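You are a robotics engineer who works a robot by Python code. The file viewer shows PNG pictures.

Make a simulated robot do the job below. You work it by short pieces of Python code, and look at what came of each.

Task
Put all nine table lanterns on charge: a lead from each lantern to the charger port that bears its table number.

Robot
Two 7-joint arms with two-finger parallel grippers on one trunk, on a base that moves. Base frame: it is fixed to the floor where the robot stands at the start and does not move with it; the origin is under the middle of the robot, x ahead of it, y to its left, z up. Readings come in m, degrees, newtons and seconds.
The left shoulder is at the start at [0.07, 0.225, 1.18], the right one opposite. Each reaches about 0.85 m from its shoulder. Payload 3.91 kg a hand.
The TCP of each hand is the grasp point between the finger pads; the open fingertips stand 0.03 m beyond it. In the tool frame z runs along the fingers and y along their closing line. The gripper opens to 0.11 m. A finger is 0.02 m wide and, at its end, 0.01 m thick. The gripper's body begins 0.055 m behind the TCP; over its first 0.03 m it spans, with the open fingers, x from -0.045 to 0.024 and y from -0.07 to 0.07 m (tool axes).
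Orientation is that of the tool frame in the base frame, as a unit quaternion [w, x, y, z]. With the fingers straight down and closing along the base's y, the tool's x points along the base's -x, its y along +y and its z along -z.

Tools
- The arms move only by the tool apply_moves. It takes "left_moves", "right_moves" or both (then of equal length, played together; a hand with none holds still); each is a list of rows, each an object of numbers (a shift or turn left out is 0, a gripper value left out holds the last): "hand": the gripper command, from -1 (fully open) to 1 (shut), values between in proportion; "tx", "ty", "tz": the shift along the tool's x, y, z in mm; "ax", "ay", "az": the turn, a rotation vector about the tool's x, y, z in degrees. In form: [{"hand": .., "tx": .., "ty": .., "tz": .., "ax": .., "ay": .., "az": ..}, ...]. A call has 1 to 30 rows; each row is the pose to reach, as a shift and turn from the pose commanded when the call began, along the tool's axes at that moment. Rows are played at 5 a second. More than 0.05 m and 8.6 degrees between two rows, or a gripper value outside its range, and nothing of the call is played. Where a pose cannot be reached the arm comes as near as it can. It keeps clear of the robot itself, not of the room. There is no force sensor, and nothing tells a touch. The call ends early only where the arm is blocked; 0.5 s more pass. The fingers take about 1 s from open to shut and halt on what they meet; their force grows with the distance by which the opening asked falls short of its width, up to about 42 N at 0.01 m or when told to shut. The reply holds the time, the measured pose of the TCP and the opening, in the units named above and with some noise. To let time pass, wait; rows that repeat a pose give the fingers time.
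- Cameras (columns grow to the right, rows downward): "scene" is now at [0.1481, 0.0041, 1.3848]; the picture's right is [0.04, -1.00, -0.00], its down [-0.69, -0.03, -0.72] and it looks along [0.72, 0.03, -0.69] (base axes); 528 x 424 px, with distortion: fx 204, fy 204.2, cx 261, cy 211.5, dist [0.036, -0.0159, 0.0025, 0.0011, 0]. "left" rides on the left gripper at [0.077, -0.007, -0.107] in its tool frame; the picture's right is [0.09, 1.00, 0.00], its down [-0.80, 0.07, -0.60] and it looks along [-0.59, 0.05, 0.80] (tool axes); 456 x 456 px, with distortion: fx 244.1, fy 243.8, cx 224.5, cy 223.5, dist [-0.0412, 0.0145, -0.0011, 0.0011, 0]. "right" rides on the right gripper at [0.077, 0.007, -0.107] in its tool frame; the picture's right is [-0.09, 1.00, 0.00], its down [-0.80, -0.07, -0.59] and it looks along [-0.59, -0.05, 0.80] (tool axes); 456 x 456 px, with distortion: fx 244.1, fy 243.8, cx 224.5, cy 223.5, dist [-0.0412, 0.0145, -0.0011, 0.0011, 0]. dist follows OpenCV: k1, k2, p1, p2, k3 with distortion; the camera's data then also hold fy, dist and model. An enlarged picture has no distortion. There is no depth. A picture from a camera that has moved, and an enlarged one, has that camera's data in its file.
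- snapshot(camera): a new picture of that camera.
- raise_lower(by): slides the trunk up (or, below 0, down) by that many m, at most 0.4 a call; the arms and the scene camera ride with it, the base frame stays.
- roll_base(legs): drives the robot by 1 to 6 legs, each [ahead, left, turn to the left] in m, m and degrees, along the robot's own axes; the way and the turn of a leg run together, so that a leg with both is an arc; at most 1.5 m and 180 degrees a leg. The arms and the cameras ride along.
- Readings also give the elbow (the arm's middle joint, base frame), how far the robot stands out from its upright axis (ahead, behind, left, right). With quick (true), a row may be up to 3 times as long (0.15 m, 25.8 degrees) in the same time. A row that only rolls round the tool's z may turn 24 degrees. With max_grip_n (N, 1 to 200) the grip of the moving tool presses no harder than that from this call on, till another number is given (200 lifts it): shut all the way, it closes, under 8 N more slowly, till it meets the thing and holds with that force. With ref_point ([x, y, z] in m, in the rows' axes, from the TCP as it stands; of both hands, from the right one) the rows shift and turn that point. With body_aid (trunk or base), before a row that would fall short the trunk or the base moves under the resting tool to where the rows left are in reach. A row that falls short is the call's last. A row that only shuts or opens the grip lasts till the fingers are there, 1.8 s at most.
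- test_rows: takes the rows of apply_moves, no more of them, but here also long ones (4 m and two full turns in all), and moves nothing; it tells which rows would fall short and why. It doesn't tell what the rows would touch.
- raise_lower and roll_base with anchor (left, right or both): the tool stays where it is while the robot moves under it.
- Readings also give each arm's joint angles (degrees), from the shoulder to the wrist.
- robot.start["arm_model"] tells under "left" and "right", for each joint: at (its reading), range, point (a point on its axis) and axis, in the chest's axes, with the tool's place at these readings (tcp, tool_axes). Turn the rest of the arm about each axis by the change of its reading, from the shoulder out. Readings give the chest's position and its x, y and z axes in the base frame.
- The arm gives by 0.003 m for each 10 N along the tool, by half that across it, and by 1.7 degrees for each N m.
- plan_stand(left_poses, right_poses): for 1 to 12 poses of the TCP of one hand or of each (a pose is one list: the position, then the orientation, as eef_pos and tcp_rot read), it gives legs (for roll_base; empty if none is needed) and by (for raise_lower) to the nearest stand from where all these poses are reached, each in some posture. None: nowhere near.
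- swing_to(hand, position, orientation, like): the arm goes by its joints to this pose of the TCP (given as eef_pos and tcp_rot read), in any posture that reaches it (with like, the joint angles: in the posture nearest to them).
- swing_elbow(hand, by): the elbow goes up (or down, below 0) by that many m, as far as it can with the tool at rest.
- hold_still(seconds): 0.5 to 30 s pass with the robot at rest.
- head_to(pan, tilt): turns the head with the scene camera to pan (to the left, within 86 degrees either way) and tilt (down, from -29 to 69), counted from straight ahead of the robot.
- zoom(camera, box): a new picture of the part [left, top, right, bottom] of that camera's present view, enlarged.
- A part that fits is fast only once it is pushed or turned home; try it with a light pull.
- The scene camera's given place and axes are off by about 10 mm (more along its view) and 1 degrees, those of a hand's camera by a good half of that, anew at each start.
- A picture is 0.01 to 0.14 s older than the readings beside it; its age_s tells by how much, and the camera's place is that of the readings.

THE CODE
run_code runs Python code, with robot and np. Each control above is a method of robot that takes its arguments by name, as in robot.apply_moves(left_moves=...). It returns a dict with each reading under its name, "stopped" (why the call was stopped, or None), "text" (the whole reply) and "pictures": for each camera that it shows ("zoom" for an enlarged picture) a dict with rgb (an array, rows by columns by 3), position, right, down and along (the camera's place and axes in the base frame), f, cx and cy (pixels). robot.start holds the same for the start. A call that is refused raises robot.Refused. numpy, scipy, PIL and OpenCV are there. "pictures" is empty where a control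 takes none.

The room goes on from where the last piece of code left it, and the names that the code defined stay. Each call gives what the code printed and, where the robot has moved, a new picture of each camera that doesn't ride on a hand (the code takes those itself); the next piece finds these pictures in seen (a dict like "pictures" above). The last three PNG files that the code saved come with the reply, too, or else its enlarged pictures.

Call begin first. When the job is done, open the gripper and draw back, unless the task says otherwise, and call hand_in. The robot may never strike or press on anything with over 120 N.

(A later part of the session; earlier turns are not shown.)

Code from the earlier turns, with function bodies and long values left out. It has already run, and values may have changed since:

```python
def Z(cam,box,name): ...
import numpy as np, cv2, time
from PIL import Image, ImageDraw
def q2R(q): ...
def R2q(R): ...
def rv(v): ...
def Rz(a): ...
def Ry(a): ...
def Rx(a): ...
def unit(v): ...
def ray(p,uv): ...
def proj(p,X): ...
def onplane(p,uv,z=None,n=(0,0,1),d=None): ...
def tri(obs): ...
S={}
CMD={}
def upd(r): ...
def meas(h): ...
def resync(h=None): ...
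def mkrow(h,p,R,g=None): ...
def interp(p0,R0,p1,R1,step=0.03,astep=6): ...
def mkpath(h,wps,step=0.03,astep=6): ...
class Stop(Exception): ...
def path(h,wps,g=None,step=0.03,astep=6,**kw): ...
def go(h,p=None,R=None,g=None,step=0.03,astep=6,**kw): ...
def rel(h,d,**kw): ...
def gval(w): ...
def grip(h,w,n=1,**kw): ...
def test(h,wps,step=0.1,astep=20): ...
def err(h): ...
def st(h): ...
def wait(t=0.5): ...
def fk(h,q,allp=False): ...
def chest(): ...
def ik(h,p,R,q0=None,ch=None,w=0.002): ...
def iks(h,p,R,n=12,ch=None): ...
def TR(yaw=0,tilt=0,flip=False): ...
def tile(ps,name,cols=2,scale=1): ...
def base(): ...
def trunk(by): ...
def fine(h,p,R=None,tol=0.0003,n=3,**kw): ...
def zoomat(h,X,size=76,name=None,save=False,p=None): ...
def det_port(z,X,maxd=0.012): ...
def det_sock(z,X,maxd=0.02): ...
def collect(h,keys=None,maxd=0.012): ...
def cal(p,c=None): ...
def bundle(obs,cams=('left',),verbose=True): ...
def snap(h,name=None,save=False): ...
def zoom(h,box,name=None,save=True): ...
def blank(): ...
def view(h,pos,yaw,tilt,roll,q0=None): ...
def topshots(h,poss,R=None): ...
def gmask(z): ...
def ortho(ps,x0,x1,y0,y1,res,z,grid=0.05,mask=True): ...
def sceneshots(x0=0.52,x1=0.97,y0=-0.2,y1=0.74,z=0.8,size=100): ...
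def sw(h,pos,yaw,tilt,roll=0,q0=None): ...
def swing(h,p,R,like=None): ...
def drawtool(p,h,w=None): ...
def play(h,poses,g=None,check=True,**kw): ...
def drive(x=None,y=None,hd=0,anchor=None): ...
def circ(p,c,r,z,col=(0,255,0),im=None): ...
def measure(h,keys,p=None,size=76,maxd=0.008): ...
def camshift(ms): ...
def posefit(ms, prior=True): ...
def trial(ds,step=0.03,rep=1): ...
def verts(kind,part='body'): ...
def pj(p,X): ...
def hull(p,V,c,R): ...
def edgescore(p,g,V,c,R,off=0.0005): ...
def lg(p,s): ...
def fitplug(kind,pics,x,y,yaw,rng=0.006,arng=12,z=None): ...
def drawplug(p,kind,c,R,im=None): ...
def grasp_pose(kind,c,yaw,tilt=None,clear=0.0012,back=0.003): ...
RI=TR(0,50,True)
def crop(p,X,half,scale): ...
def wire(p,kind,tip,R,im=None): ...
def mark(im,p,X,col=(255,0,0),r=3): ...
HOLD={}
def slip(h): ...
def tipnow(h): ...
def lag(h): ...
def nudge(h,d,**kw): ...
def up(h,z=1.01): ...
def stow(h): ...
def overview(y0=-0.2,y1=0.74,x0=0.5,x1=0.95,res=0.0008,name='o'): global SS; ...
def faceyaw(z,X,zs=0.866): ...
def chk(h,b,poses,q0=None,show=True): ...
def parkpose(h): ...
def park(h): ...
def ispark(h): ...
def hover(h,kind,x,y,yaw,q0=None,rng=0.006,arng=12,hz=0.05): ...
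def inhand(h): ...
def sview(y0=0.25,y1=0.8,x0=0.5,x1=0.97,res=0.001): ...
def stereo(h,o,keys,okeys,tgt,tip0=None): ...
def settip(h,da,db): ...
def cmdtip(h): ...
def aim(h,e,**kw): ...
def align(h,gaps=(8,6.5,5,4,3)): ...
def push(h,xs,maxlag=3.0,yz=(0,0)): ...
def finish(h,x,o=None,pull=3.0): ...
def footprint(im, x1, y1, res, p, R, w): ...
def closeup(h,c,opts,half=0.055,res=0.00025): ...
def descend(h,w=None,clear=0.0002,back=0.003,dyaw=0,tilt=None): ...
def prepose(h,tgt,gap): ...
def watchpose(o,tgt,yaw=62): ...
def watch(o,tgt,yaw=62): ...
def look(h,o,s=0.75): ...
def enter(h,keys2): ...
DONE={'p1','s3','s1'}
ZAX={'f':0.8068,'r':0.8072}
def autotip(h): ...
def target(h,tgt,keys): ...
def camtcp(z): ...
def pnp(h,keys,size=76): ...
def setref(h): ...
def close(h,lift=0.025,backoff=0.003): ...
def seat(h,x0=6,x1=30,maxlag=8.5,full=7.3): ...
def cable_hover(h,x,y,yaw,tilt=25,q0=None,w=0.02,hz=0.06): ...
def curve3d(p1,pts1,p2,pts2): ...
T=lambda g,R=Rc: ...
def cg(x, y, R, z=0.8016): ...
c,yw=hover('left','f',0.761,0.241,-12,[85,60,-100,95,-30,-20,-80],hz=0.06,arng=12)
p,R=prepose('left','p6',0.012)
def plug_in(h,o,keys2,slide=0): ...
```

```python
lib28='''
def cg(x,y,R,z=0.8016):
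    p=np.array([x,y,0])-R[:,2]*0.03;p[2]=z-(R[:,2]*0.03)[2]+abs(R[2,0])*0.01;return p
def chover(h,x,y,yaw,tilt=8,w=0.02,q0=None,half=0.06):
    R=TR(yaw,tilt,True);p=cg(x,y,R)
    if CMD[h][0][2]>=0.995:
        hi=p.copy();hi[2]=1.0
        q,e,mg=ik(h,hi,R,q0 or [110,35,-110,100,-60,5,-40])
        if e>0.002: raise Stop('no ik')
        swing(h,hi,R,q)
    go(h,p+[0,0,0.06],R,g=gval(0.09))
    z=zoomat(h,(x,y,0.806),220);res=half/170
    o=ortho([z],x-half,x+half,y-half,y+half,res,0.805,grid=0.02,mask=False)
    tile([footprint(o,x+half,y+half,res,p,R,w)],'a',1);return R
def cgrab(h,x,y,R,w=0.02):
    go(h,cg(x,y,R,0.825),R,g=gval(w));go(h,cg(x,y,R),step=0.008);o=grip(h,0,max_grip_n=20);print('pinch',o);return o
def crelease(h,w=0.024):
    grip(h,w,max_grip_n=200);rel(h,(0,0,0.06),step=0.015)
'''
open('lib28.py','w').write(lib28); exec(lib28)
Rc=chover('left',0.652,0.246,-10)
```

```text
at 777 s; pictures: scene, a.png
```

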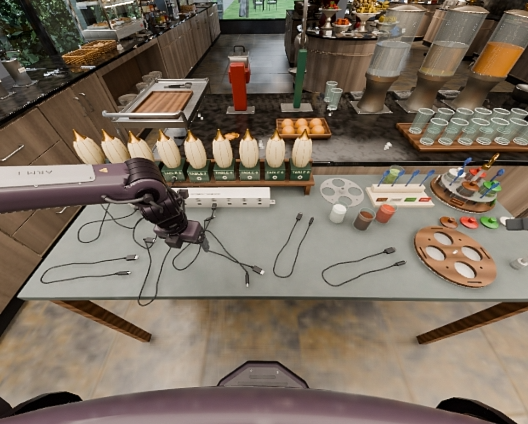

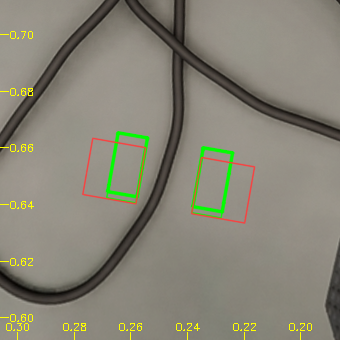

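```python
cgrab('left',0.652,0.247,Rc)
R2=TR(-36,8,True)
go('left',cg(0.645,0.20,R2,0.804),R2,step=0.005,astep=3)
a=zoom('left',[30,0,420,280],save=False)
crelease('left');go('left',(0.66,0.26,0.95),TR(-20,40,True),g=-1)
b=ortho([zoom('left',[40,0,400,280],save=False)],0.62,0.89,0.03,0.32,0.0006,0.807,grid=0.05)
tile([a,b],'a',2)
```

```text
pinch 0.0034
at 787 s; pictures: scene, a.png
```

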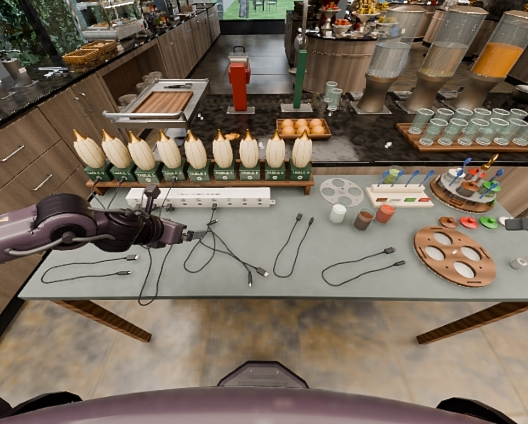

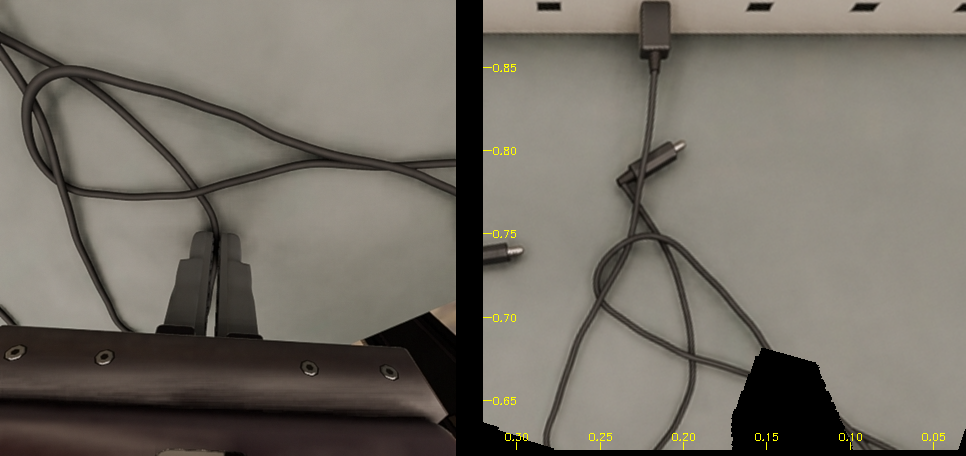

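```python
Rc=chover('left',0.675,0.268,-20)
```

```text
at 789 s; pictures: scene, a.png
```

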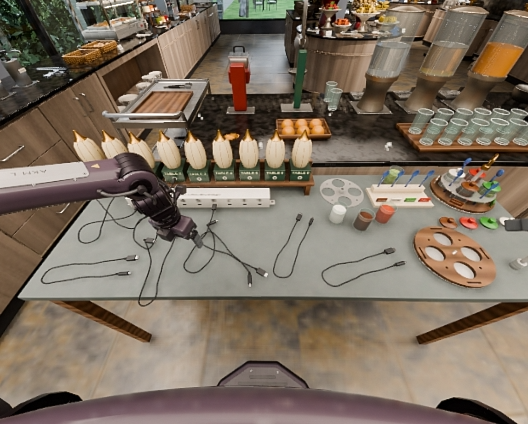

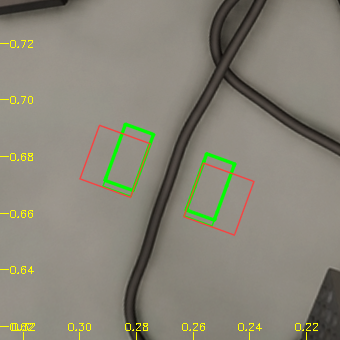

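```python
cgrab('left',0.675,0.269,Rc)
R2=TR(-15,8,True)
path('left',[(cg(0.69,0.285,R2,0.816),R2),(cg(0.718,0.305,R2,0.817),R2)],step=0.005,astep=3)
a=sview(0.1,0.4,0.6,0.9,0.0007)
crelease('left');go('left',(0.66,0.27,0.95),TR(-20,40,True),g=-1)
b=ortho([zoom('left',[40,0,400,280],save=False)],0.62,0.89,0.08,0.36,0.0006,0.807,grid=0.05)
tile([a,b],'a',2)
```

```text
pinch 0.0029
at 800 s; pictures: scene, a.png
```

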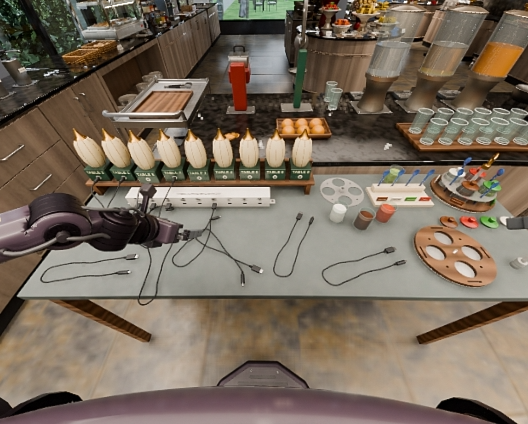

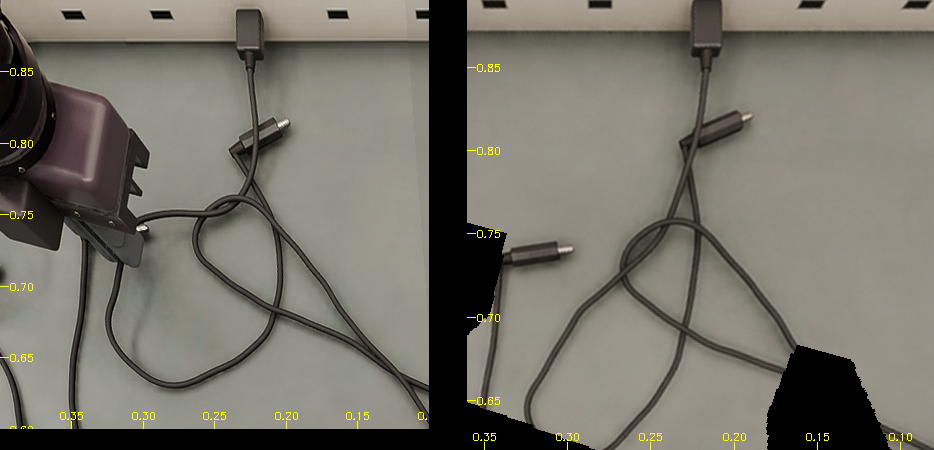

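```python
Rc=chover('left',0.815,0.2025,-65,w=0.018,half=0.045)
```

```text
at 803 s; pictures: scene, a.png
```

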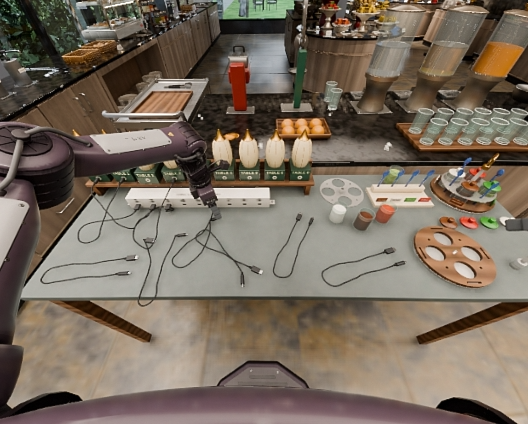

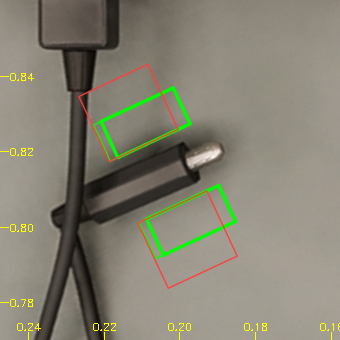

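```python
go('left',cg(0.8155,0.197,Rc,0.835),Rc,g=gval(0.018));go('left',cg(0.8155,0.197,Rc,0.803),step=0.008)
print(grip('left',0,max_grip_n=20))
R2=TR(-35,8,True)
path('left',[(cg(0.812,0.165,Rc,0.804),Rc),(cg(0.812,0.13,R2,0.8035),R2)],step=0.005,astep=3)
crelease('left',0.022)
go('left',(0.77,0.16,0.92),TR(-35,45,True),g=-1)
b=ortho([zoom('left',[40,0,400,280],save=False)],0.70,0.89,0.05,0.28,0.0005,0.807,grid=0.05)
tile([b],'a',1)
```

```text
0.0106
at 816 s; pictures: scene, a.png
```

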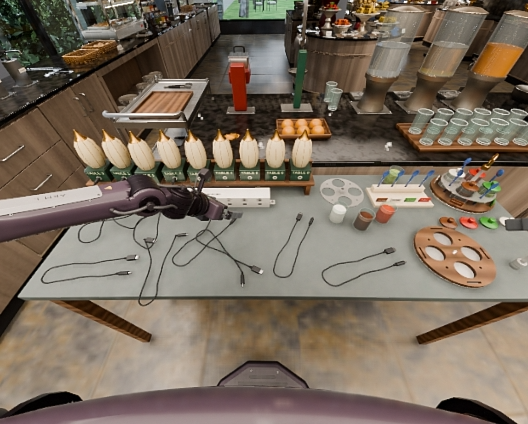

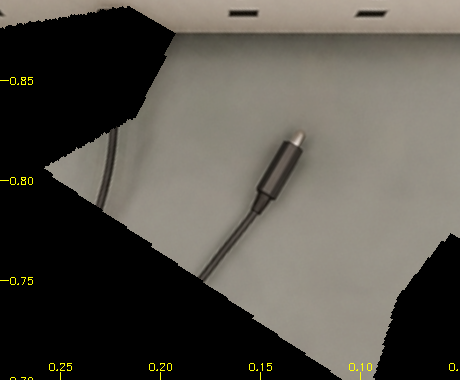

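```python
up('left');print(drive(0.2,-0.15))
c,yw=hover('left','r',0.805,0.139,-30,[85,60,-100,95,-30,-20,-80],hz=0.06,arng=12)
descend('left');close('left',0.03,0);autotip('left')
p,R=prepose('left','s6',0.012)
path('left',[((0.81,0.10,0.89),TR(-25,50,True)),((0.84,0.04,0.91),TR(-10,50,True))],step=0.01,astep=4)
tile([HOLD['left']['ims'][-1],sview(-0.15,0.35,0.48,0.9,0.0009)],'a',2)
```

```text
[ 0.2055 -0.1528 -0.2   ]
fit [0.8027 0.1411 0.8073] -30.0 0.48 q [47.0, 72.4, -65.9, 98.8, -25.1, -3.1, -106.4]
down [0.7869, 0.1503, 0.8289] [ 0.3 -0.5 -0. ]
held 0.0106 0.0106 zg 0.8289
tip in hand [ 42.3   0.6 -21.7]
at 834 s; pictures: scene, a.png
```

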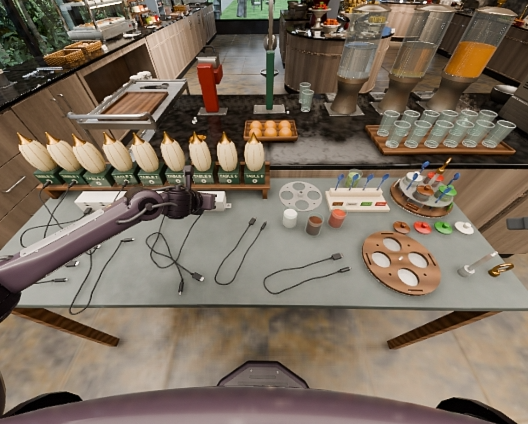

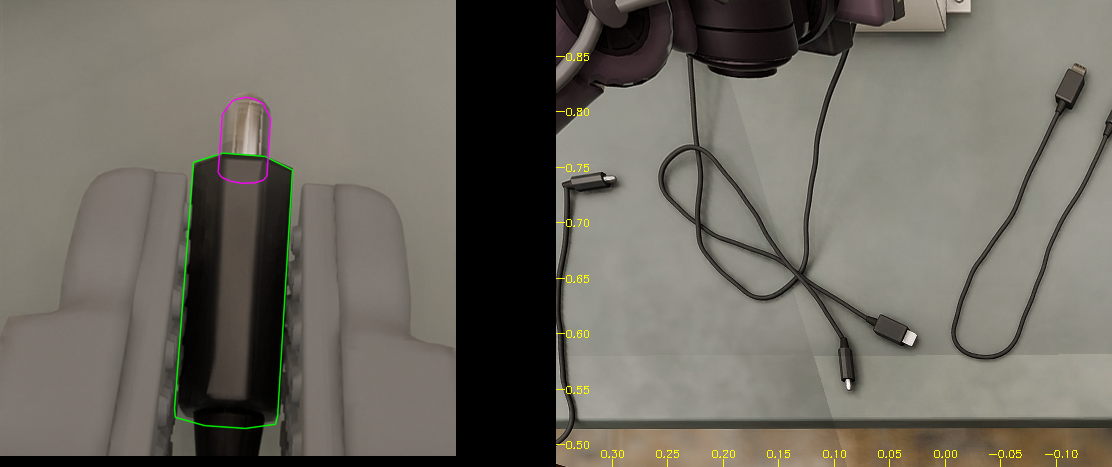

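```python
HOLD['left']['tip']=HOLD['left']['tip']+RI.T@np.array([0.0006,0,-0.0004])
p,R=prepose('left','s6',0.012)
path('left',[(p-[0.02,0,0],R),(p,R)],step=0.01,astep=4);st('left')
target('left','s6',['s9','s6','s8'])
if plug_in('left',None,['s9','s8']): overview(y0=-0.2,y1=0.55,x1=0.92,x0=0.47,res=0.0008)
```

```text
left pos [0.8995, -0.0228, 0.912] open 0.0106 q [56.8, 32.4, -64.8, 82.3, -31.6, -50.7, -87.1] elbow [0.4987, 0.2171, 1.0695] err [ 0.  -1.8 -0.2] [ 0.16 -0.05  0.2 ] t 836.3
 align [[-7.9, 0.2, -0.1], [-6.9, 0.4, 0.1], [-4.7, 0.2, -0.7], [-4.9, 0.2, 1.0], [-3.3, 0.6, 0.6]] lag0 [ 0.5 -0.3  0.9] ['s9', 's8']
 push -1.5:(-1.0 0.8 -0.2) 0.0:(-0.1 0.4 -0.1) 1.5:(0.6 0.4 -0.2) 3.0:(1.8 0.4 -0.2) 4.5:(2.6 0.4 -0.1)
 seat 6.0:(3.7 0.5 -0.2) 7.5:(4.1 0.3 -0.2) 9.0:(5.2 0.3 -0.2) 10.5:(7.7 0.4 -0.2) 12.0:(8.8 0.5 -0.2) 13.5:(9.6 0.3 -0.2) 15.0:(9.9 0.2 -0.2) 16.5:(10.0 0.3 -0.2)
 push 12.0:(9.9 0.3 -0.2) 9.0:(9.9 0.4 -0.2) 7.0:(9.9 0.3 -0.1)
 push 10.0:(9.6 0.3 -0.1) 13.5:(9.6 0.3 -0.1) 10.7:(9.7 0.3 -0.1)
at 857 s; pictures: scene, a.png, o.png
```

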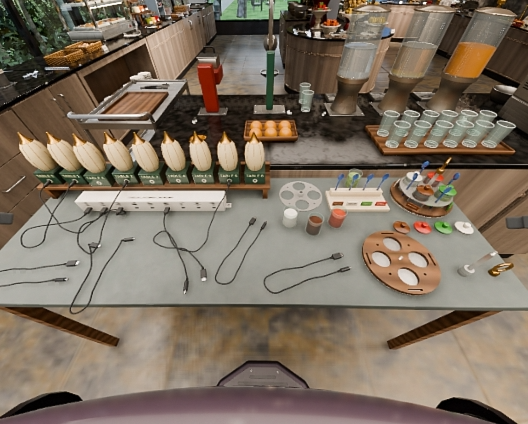

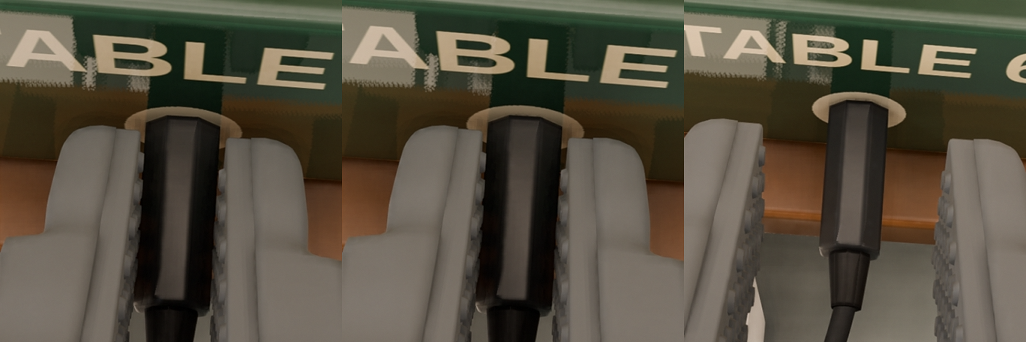

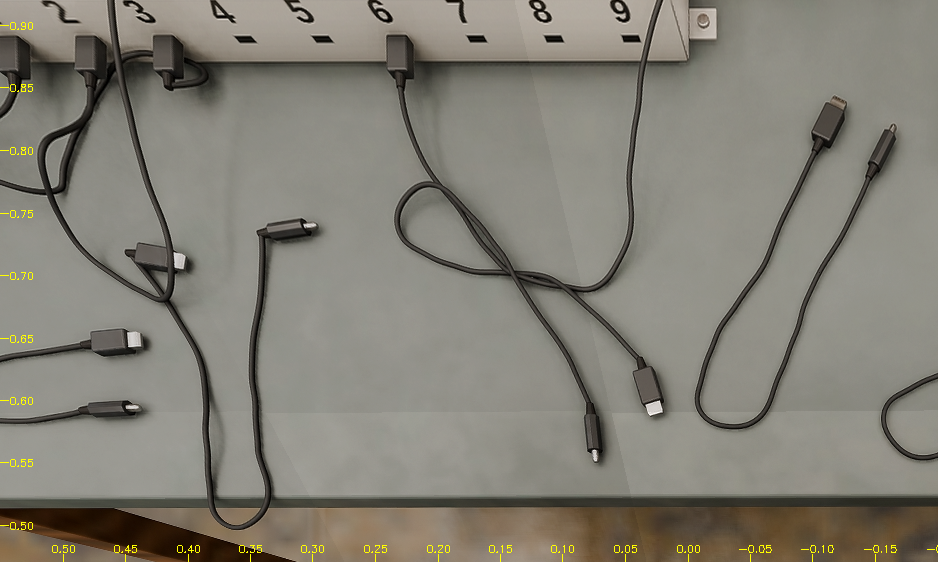

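```python
print(drive(0.1,0.48))
Rc=chover('right',0.60,0.367,0,w=0.05)
```

```text
[ 0.0959  0.4817 -0.4   ]
at 867 s; pictures: scene, a.png
```

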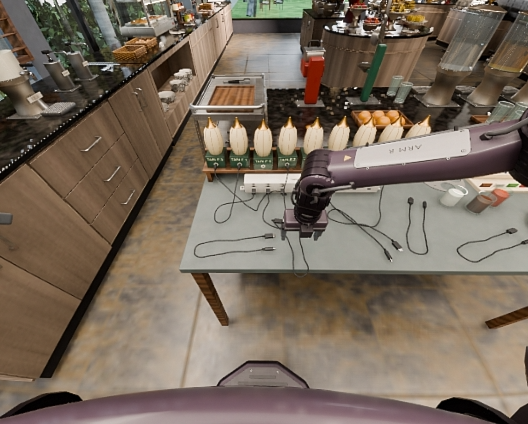

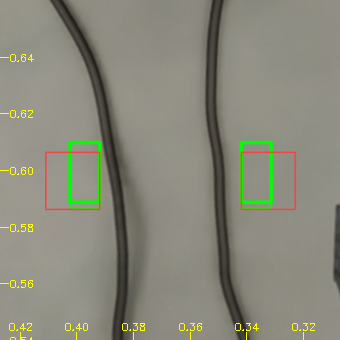

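```python
cgrab('right',0.60,0.369,Rc,0.056)
R2=TR(12,8,True);R3=TR(42,8,True)
path('right',[(cg(0.535,0.355,R2,0.804),R2)],step=0.005,astep=3);a=sview(0.15,0.52,0.45,0.82,0.0009)
path('right',[(cg(0.535,0.30,TR(28,8,True),0.804),TR(28,8,True)),(cg(0.565,0.225,R3,0.804),R3)],step=0.005,astep=3);b=sview(0.15,0.52,0.45,0.82,0.0009)
tile([a,b],'a',2)
```

```text
pinch 0.0031
at 882 s; pictures: scene, a.png
```

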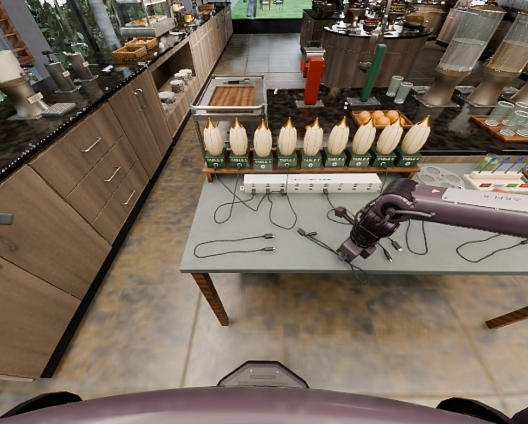

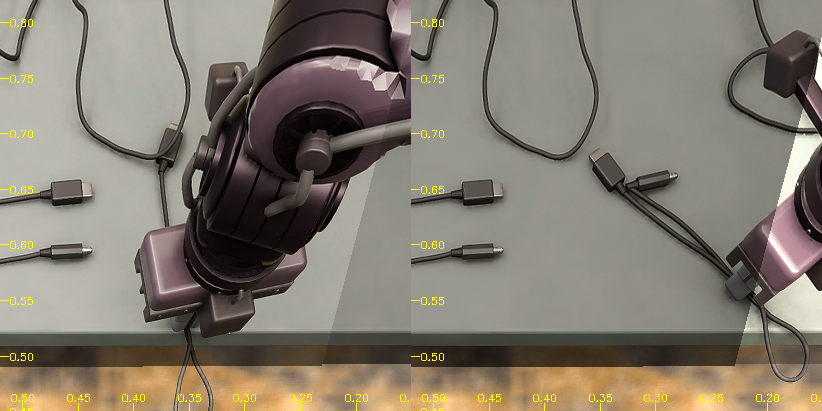

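```python
R4=TR(50,8,True)
path('right',[(cg(0.585,0.205,R4,0.804),R4)],step=0.005,astep=3)
crelease('right',0.05);rel('right',(0,0,0.03))
go('right',(0.62,0.29,0.92),TR(42,45,True),g=-1)
b=ortho([zoom('right',[40,0,400,280],save=False)],0.58,0.76,0.22,0.42,0.0005,0.807,grid=0.02)
tile([b],'a',1)
```

```text
at 888 s; pictures: scene, a.png
```

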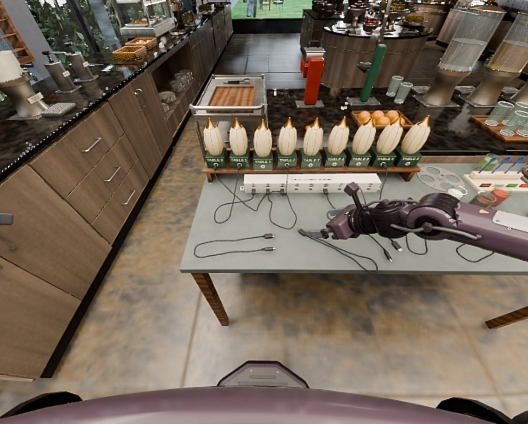

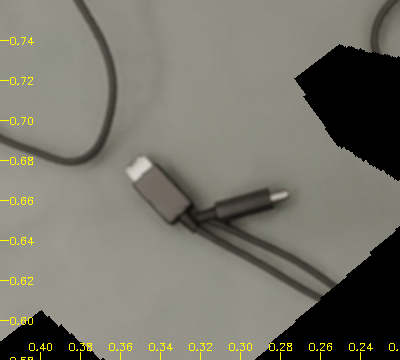

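```python
up('right');park('right');print(drive(0.15,0.2))
Rc=chover('right',0.6595,0.29,-77,w=0.018,half=0.045,q0=[105,10,-115,85,-60,10,50]);st('right')
```

```text
[ 0.1523  0.2036 -0.1   ]
Traceback (most recent call last):
  File "code121", line 3, in <module>
    Rc=chover('right',0.6595,0.29,-77,w=0.018,half=0.045,q0=[105,10,-115,85,-60,10,50]);st('right')
  File "code20", line 8, in swing
    return _swing0(h,p,R,like)
Refused: it found no way there; nothing moved
at 895 s; pictures: scene
```

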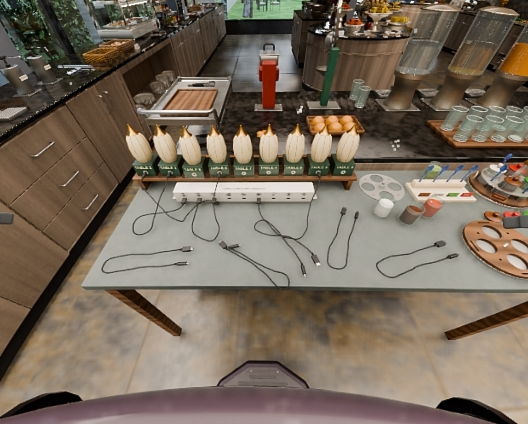

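```python
print(drive(0.15,0.33))
chk('right',(0.15,0.33,0),[((0.66,0.29,1.0),TR(-77,0,True)),((0.66,0.29,0.835),TR(-77,0,True))],[105,10,-115,85,-60,10,50])
sw('right',(0.64,0.2,1.0),0,10,q0=[110,25,-115,90,-60,10,-30])
go('right',(0.66,0.27,0.97),TR(-77,1,True))
Rc=chover('right',0.6595,0.29,-77,tilt=1,w=0.018,half=0.045);st('right')
```

```text
[0.1518 0.3304 0.2   ]
   right (0.15, 0.33, 0) [0.66 0.29 1.  ] [ 121.   10. -123.   88.  -64.   32.   63.] mg20 elbow [0.48 0.07 1.35]
   right (0.15, 0.33, 0) [0.66 0.29 0.84] [  94.   10. -118.   77.  -64.   10.   56.] mg20 elbow [0.52 0.07 1.22]
right pos [0.6588, 0.2896, 0.8921] open 0.0901 q [104.1, 10.4, -120.2, 83.8, -64.8, 16.3, 60.5] elbow [0.5111, 0.0708, 1.2677] err [-0.6 -0.9  0.3] [-0.01  0.28 -0.09] t 905.6
at 906 s; pictures: scene, a.png
```

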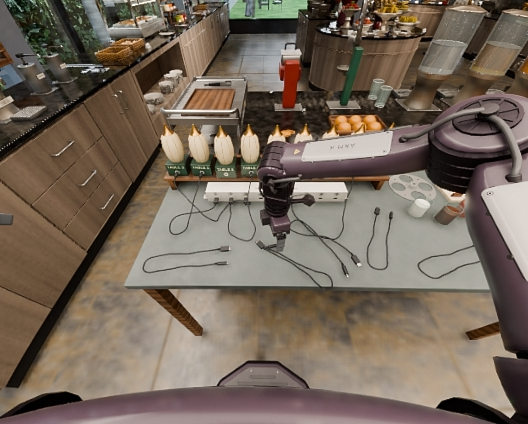

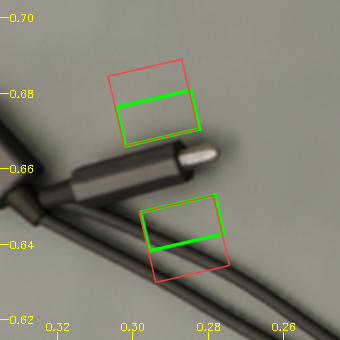

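```python
go('right',cg(0.666,0.268,Rc,0.83),Rc,g=gval(0.018));go('right',cg(0.666,0.268,Rc,0.8022),step=0.008);go('right',cg(0.6605,0.291,Rc,0.8022),step=0.005)
print(grip('right',0,max_grip_n=20))
R2=TR(-20,3,True)
path('right',[(cg(0.667,0.27,Rc,0.806),Rc),(cg(0.69,0.20,TR(-55,2,True),0.83),TR(-55,2,True)),(cg(0.72,0.12,R2,0.86),R2)],step=0.007,astep=4)
Image.fromarray(sview(0.0,0.5,0.47,0.9,0.0009)).save('a.png')
```

```text
0.0109
at 917 s; pictures: scene, a.png
```

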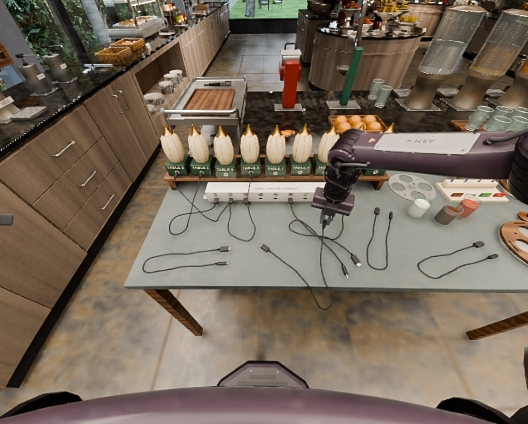

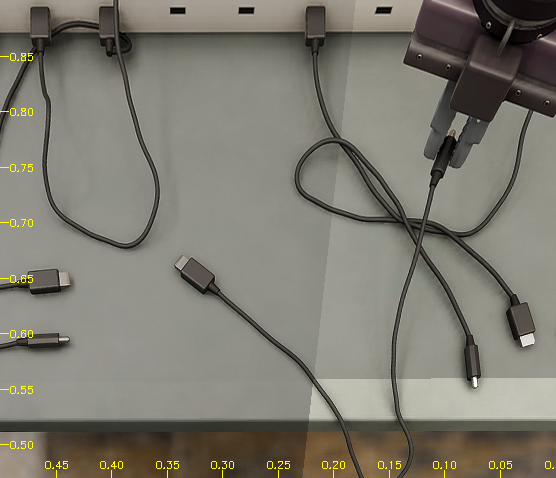

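```python
pg,Rg=grasp_pose('f',(0.652,0.322,0),40)
chk('left',(0.14,0.08,0),[(pg+[0,0,0.17],Rg),(pg,Rg),((0.82,0.339,0.845),RI)])
chk('right',(0.14,0.08,0),[CMD['right']],S['right_joint angles'])
print(drive(0.14,0.08,anchor='right'))
c,yw=hover('left','f',0.652,0.322,40,[115,35,-125,110,-75,-25,20],hz=0.06,arng=18)
descend('left',0.032,dyaw=-8);close('left',0.025,0);autotip('left')
tile(HOLD['left']['ims'][::2],'a',3,0.6)
```

```text
left (0.14, 0.08, 0) [0.64 0.31 1.  ] [ 131.   12. -142.  121.  -74.  -17.   48.] mg5 elbow [0.44 0.35 1.39]
   left (0.14, 0.08, 0) [0.64 0.31 0.83] [  96.   14. -139.  102.  -78.  -42.   48.] mg6 elbow [0.5  0.36 1.22]
   left (0.14, 0.08, 0) [0.82 0.34 0.84] [ 71.  48. -99.  82. -17. -31. -75.] mg47 elbow [0.41 0.51 1.14]
   right (0.14, 0.08, 0) [0.72 0.12 0.89] [  97.  -12. -122.   47.  -68.   24.   -7.] mg11 elbow [ 0.5  -0.07  1.23]
[ 0.1359  0.079  -0.1   ]
fit [0.6518 0.3206 0.8062] 52.2 0.46 q [113.1, 6.3, -146.9, 112.0, -71.5, -28.8, 54.9]
down [0.6401, 0.3068, 0.8294] [1.9 0.  0.5]
held 0.0157 0.0157 zg 0.8289
tip in hand [ 43.    0.2 -23.3]
at 936 s; pictures: scene, a.png
```

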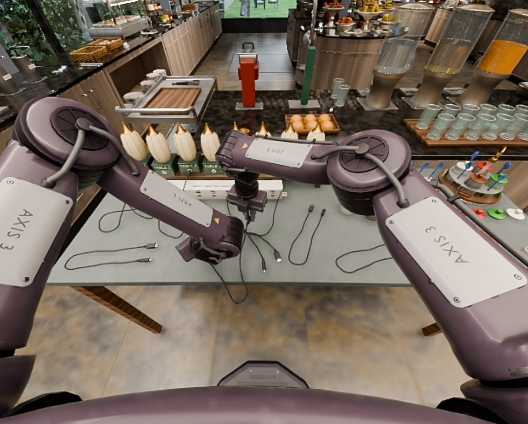

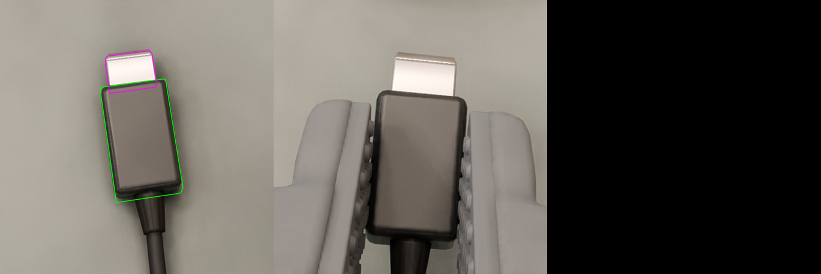

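```python
HOLD['left']['tip']=HOLD['left']['tip']+RI.T@np.array([0.0005,0,-0.0002])
p,R=prepose('left','p4',0.012)
path('left',[((0.70,0.305,0.865),TR(10,50,True)),((0.80,0.312,0.852),R),(p+[0,-0.015,0],R),(p,R)],step=0.01,astep=4);st('left')
target('left','p4',['p4','p5'])
tile([snap('left')],'a',1)
```

```text
left pos [0.8181, 0.3393, 0.8447] open 0.0157 q [87.5, 43.5, -123.5, 82.8, -13.4, -28.4, -59.2] elbow [0.4345, 0.497, 1.1887] err [ 0.5  0.1 -1.1] [-0.2  -0.05  0.16] t 941.0
at 941 s; pictures: scene, a.png
```

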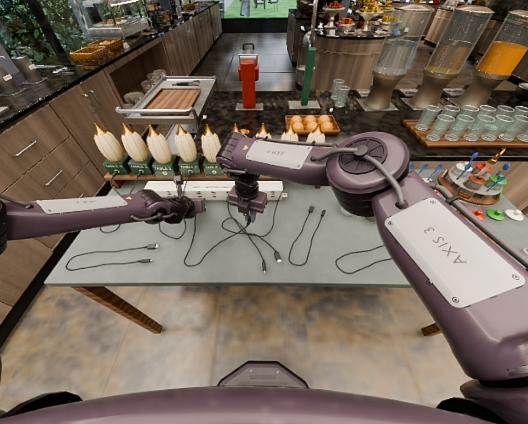

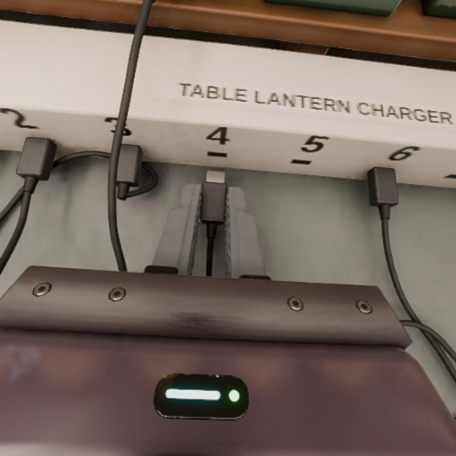

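```python
if plug_in('left',None,['p5']):
    stow('left')
    print(drive(0.2,0.38,anchor='right'))
    R2=TR(0,3,True)
    path('right',[(cg(0.76,0.2,R2,0.87),R2),(cg(0.815,0.27,R2,0.84),R2),(cg(0.81,0.27,R2,0.803),R2)],step=0.007,astep=4)
    crelease('right',0.022);go('right',(0.76,0.265,0.92),TR(0,45,True),g=-1)
    b=ortho([zoom('right',[40,0,400,280],save=False)],0.72,0.89,0.16,0.38,0.0005,0.807,grid=0.02)
    tile([b],'b',1)
```

```text
align [[-8.3, 0.4, 0.3], [-5.9, -0.2, 0.3], [-4.9, 0.5, 0.7], [-4.8, 0.2, 0.3], [-2.7, -0.3, 0.5]] lag0 [ 0.8 -0.2  0.8] ['p4', 'p5']
 push -1.5:(-1.0 0.5 -0.4) 0.0:(-0.5 0.9 0.8) 1.5:(0.7 0.7 0.2) 3.0:(2.4 0.0 -1.0) 4.5:(2.1 0.5 0.2)
 seat 6.0:(3.6 0.2 0.2) 7.5:(4.3 0.2 0.1) 9.0:(4.4 0.1 0.0) 10.5:(6.8 -0.2 -0.7) 12.0:(8.3 -0.2 -0.6) 13.5:(9.0 -0.0 0.2) 15.0:(9.0 0.0 0.3) 16.5:(9.2 -0.2 -0.2)
 push 11.2:(9.5 -0.5 -0.9) 8.2:(8.8 0.0 0.4) 6.2:(8.8 0.1 0.4)
 push 9.2:(9.3 -0.3 -0.2) 12.7:(9.4 -0.4 -0.8) 9.9:(9.4 -0.4 -0.8)
[0.1995 0.3781 0.1   ]
at 978 s; pictures: scene, a.png, b.png
```

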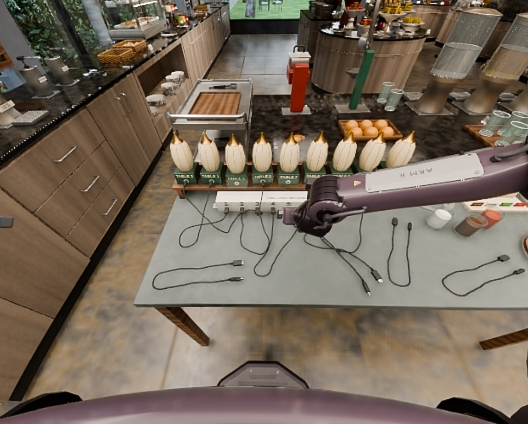

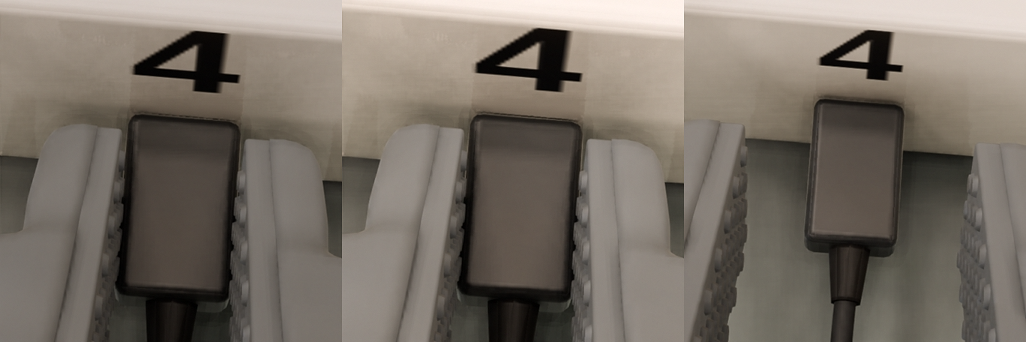

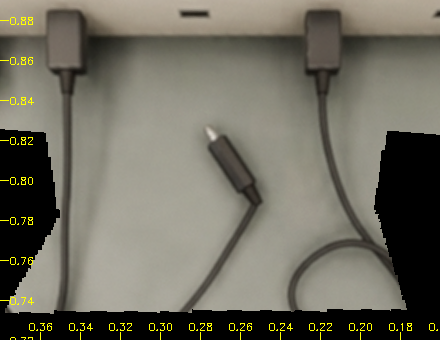

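```python
cgrab('right',0.744,0.234,TR(0,8,True),0.022)
R2=TR(35,8,True);R3=TR(50,8,True)
path('right',[(cg(0.73,0.238,TR(0,8,True),0.808),TR(0,8,True)),(cg(0.66,0.25,R2,0.808),R2),(cg(0.565,0.26,R3,0.806),R3)],step=0.005,astep=3)
crelease('right');rel('right',(0,0,0.04))
c,yw=hover('right','r',0.808,0.264,35,hz=0.07,arng=12)
Image.fromarray(sview(-0.05,0.45,0.5,0.9,0.0008)).save('a.png')
```

```text
pinch 0.0029
fit [0.8048 0.261  0.8073] 33.6 0.41 q [94.6, 50.2, -123.1, 103.5, -10.8, -14.9, -82.2]
at 998 s; pictures: scene, a.png
```

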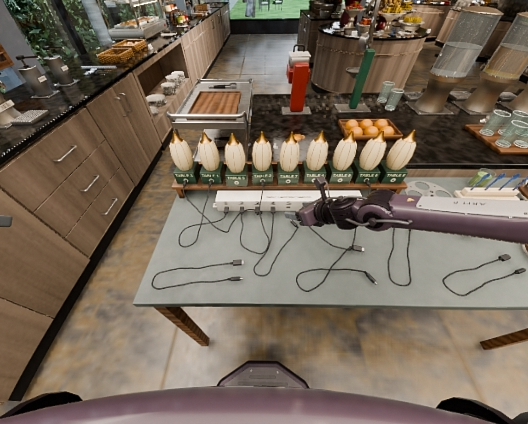

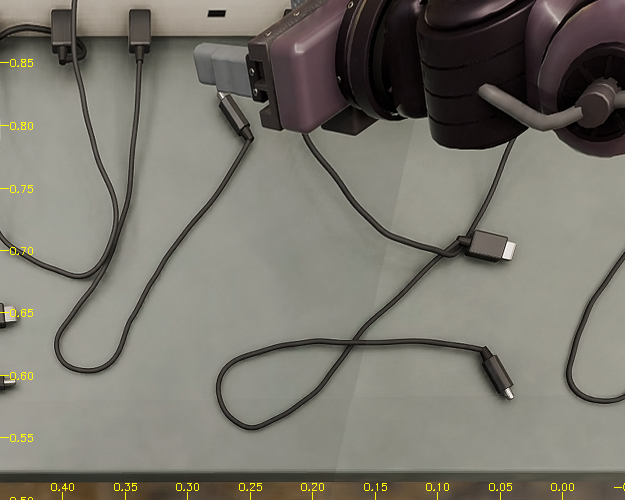

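```python
def go_round(h,tgt,keys,keys2,via,slide=0):
    HOLD[h]['tip']=HOLD[h]['tip']+RI.T@np.array([0.0006,0,-0.0005])
    p,R=prepose(h,tgt,0.012)
    path(h,via+[(p-[0.02,0,0],R),(p,R)],step=0.01,astep=4);st(h)
    target(h,tgt,keys)
    return plug_in(h,None,keys2,slide)
descend('right');close('right',0.03,0);autotip('right');Image.fromarray(HOLD['right']['ims'][-1][::2,::2]).save('b.png')
if go_round('right','s4',['s7','s4','s9'],['s7','s9'],[((0.81,0.23,0.905),TR(15,50,True))]):
    overview(y0=-0.05,y1=0.75,x1=0.92,x0=0.5,res=0.0008)
```

```text
down [0.7895, 0.2513, 0.829] [0.8 0.6 0.1]
held 0.0108 0.0108 zg 0.8289
tip in hand [ 42.9   1.2 -21.7]
right pos [0.8987, 0.1798, 0.9116] open 0.0108 q [89.8, 39.8, -112.1, 84.3, -28.2, -31.3, -56.0] elbow [0.5118, -0.0244, 1.2002] err [ 0.3  1.4 -0.8] [ 0.   -0.05 -0.  ] t 1008.1
 align [[-7.7, -0.7, -0.3], [-6.9, -0.7, 1.0], [-5.0, -0.5, 0.1], [-3.7, -0.3, 0.4], [-2.5, -0.4, 0.5]] lag0 [-0.2  0.2  0.1] ['s7', 's9']
 push -1.5:(-1.3 -0.6 0.6) 0.0:(-0.4 -0.2 0.3) 1.5:(0.3 -0.1 0.3) 3.0:(1.1 -0.0 0.3) 4.5:(2.2 -0.1 0.3)
 seat 6.0:(3.0 -0.1 0.3) 7.5:(3.7 -0.0 0.3) 9.0:(4.5 0.1 0.2) 10.5:(6.9 0.1 0.2) 12.0:(8.5 0.2 0.2) SLIP(array([0. , 0.3]), 0.87) 13.5:(8.4 0.2 0.3) SLIP(array([0. , 0.3]), 0.86) 15.0:(8.9 0.3 0.3) SLIP(array([-0.1,  0.3]), 0.85) 16.5:(9.1 0.3 0.3) SLIP(array([-0.1,  0.4]), 0.85)
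 push 11.1:(9.1 0.2 0.3) SLIP(array([-0.1,  0.4]), 0.84) 8.1:(9.0 0.4 0.4) SLIP(array([-0.1,  0.4]), 0.83) 6.1:(8.9 0.3 0.4) SLIP(array([-0.1,  0.4]), 0.83)
 push 9.1:(8.8 0.5 0.4) SLIP(array([-0.1,  0.4]), 0.83) 12.6:(8.9 0.3 0.3) SLIP(array([-0.1,  0.4]), 0.84) 9.8:(8.9 0.4 0.4) SLIP(array([-0.1,  0.4]), 0.84)
at 1027 s; pictures: scene, b.png, a.png, o.png
```

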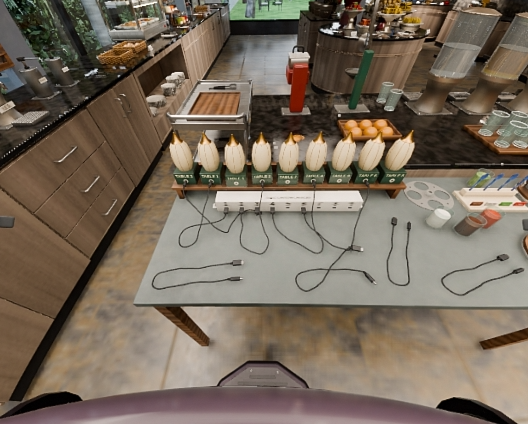

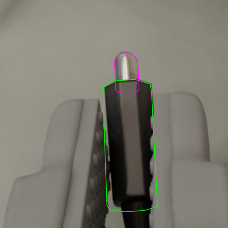

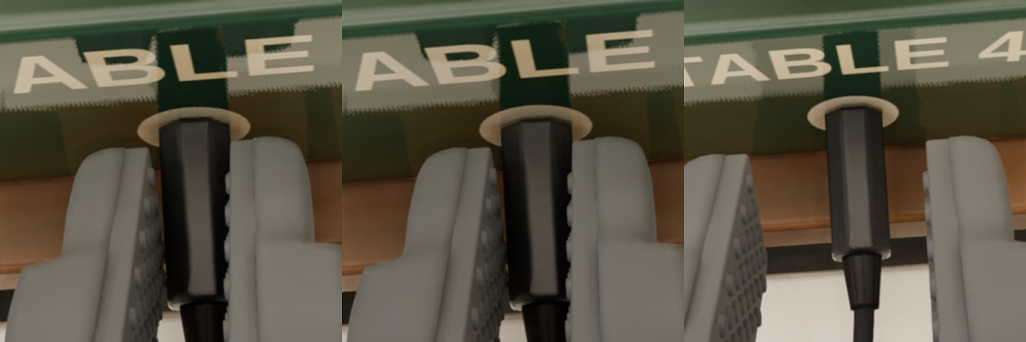

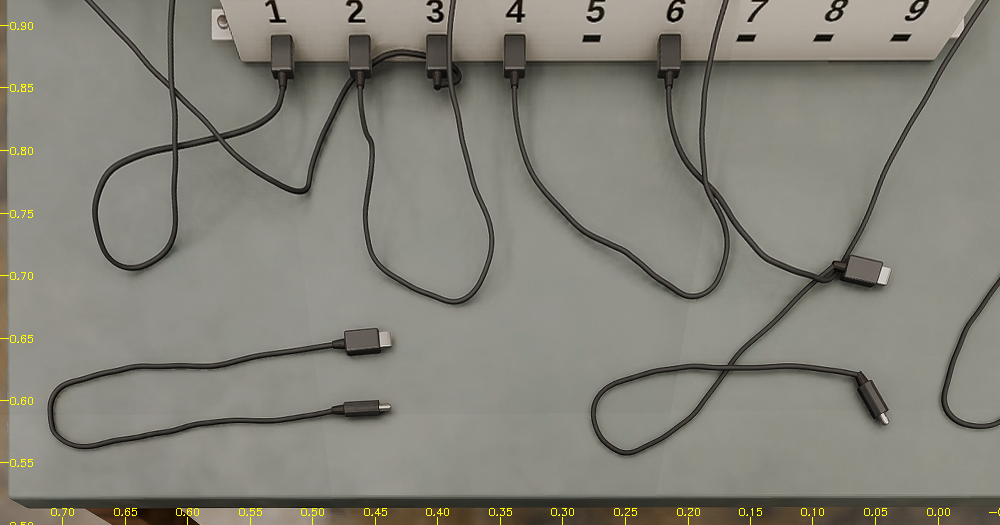

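```python
print(drive(0.2,-0.3))
c,yw=hover('left','r',0.803,-0.158,-30,[85,60,-100,95,-30,-20,-80],hz=0.06,arng=12)
descend('left');close('left',0.03,0);autotip('left');tile([HOLD['left']['ims'][i] for i in(0,-1)],'b',2,0.5)
if go_round('left','s8',['s9','s8'],['s9'],[((0.82,-0.135,0.905),TR(-15,50,True))]):
    overview(y0=-0.45,y1=0.3,x1=0.94,x0=0.5,res=0.0008)
```

```text
[ 0.2049 -0.3031 -0.    ]
fit [ 0.7987 -0.1544  0.8073] -26.7 0.4 q [53.2, 57.0, -73.7, 104.3, -24.7, -23.2, -100.6]
down [0.7817, -0.1472, 0.8285] [ 0.1 -1.1 -0.4]
held 0.01 0.0099 zg 0.8289
tip in hand [ 42.9   0.4 -21.7]
left pos [0.8998, -0.1205, 0.9123] open 0.0099 q [58.4, 39.0, -67.4, 83.4, -31.6, -44.7, -85.4] elbow [0.4786, 0.0999, 1.0896] err [0.7 0.3 0. ] [0.21 0.1  0.1 ] t 1045.6
 align [[-8.0, -0.5, -0.7], [-6.1, 0.1, -1.6], [-4.5, -0.5, -0.6], [-3.4, -0.3, 0.0], [-3.4, -0.3, 0.2]] lag0 [ 0.2 -0.4  0.4] []
 push -1.5:(-0.8 -1.1 0.6) 0.0:(0.4 -1.2 0.5) 1.5:(0.3 -0.3 1.2) 3.0:(2.8 -0.9 -0.1) 4.5:(3.5 0.1 0.4)
 seat 6.0:(3.3 0.2 0.9) 7.5:(4.2 0.2 0.8) 9.0:(5.8 0.3 1.0) 10.5:(6.1 0.2 1.0) 12.0:(9.1 -1.0 0.4) 13.5:(9.4 -0.9 0.4) 15.0:(10.6 0.6 -0.6) 16.5:(10.4 0.2 0.0) 18.0:(10.9 0.5 0.3) 19.5:(10.5 0.3 -0.2)
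 push 12.5:(11.0 0.5 0.3) 9.5:(10.9 0.5 -0.0) 7.5:(10.5 -0.0 0.1)
 push 10.5:(10.3 -0.1 -0.2) 14.0:(10.2 0.5 -0.3) 11.2:(10.7 0.5 -0.6)
at 1065 s; pictures: scene, b.png, a.png, o.png
```

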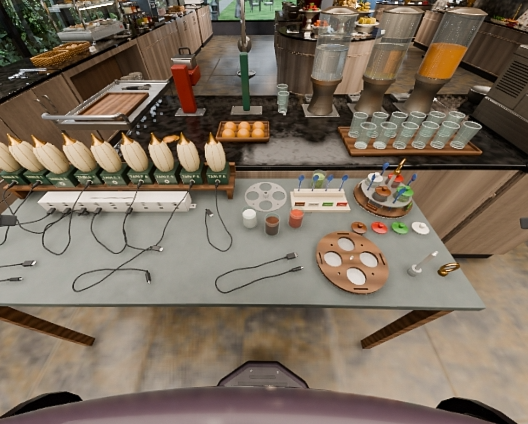

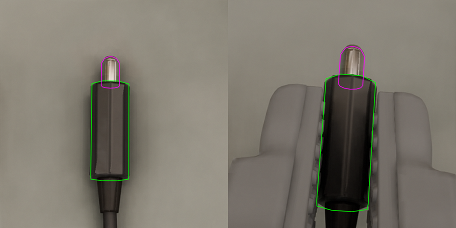

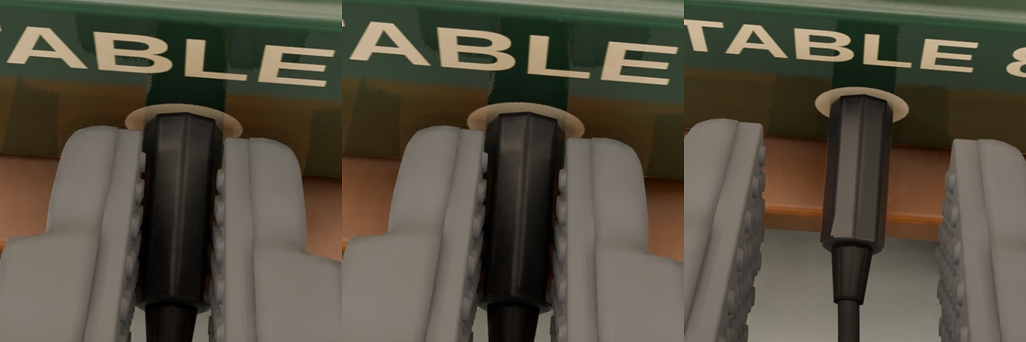

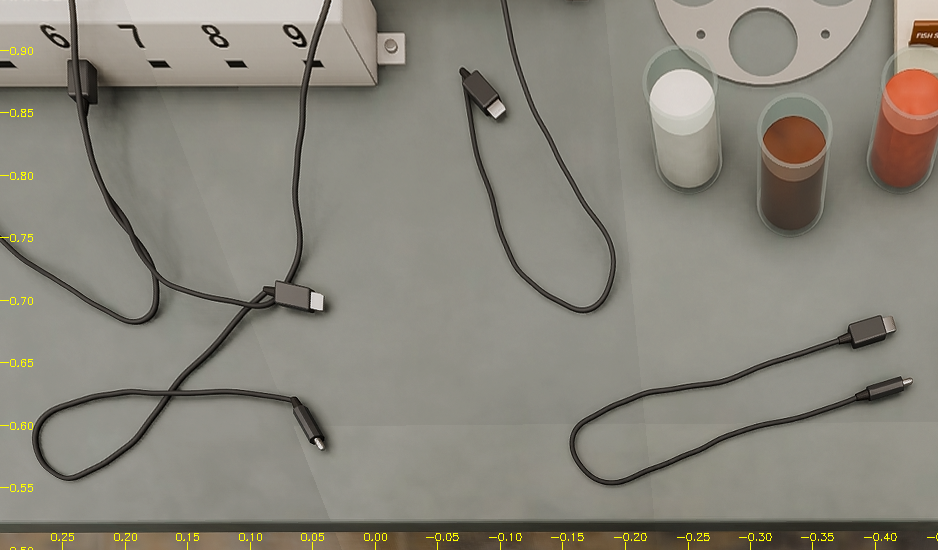

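```python
Rc=chover('left',0.79,-0.091,10,w=0.024,half=0.05)
```

```text
at 1070 s; pictures: scene, a.png
```

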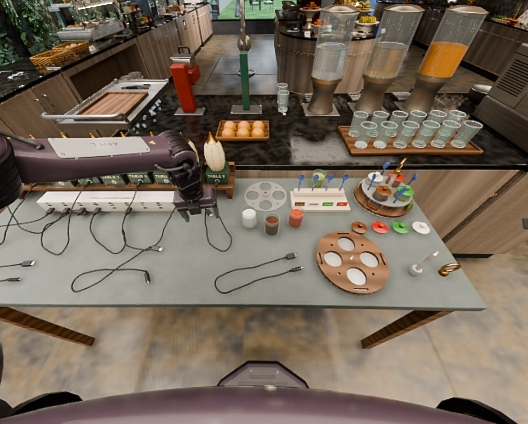

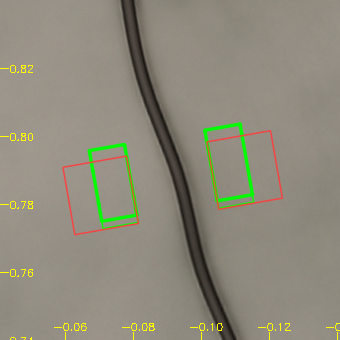

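```python
cgrab('left',0.79,-0.092,Rc,0.024)
R2=TR(0,8,True)
path('left',[(cg(0.74,-0.07,R2,0.805),R2),(cg(0.685,-0.06,R2,0.805),R2)],step=0.006,astep=3)
crelease('left');go('left',(0.72,-0.07,0.93),TR(0,45,True),g=-1)
b=ortho([zoom('left',[40,0,400,280],save=False)],0.68,0.89,-0.18,0.04,0.0005,0.807,grid=0.02)
tile([b],'a',1)
```

```text
pinch 0.0029
at 1082 s; pictures: scene, a.png
```

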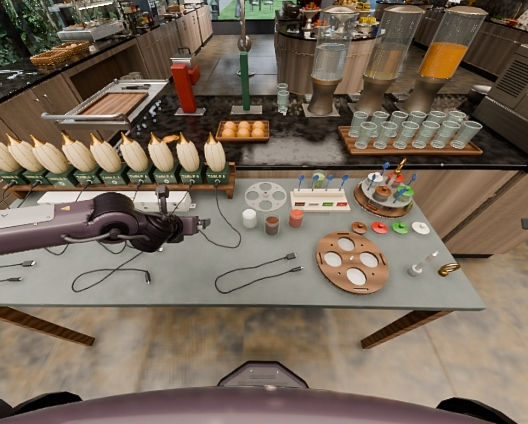

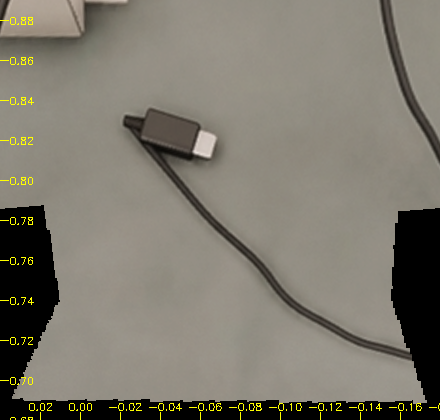

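```python
go('left',(0.80,-0.05,0.95),TR(-60,20,True))
Rc=chover('left',0.8205,-0.054,-104,tilt=15,w=0.024,half=0.045);st('left')
```

```text
left pos [0.8231, -0.0459, 0.8956] open 0.0899 q [103.3, 24.2, -139.6, 56.2, -48.7, 47.3, -151.9] elbow [0.5478, 0.0393, 1.2599] err [0.7 0.6 2.4] [-0.21  0.15 -0.03] t 1086.8
at 1087 s; pictures: scene, a.png
```

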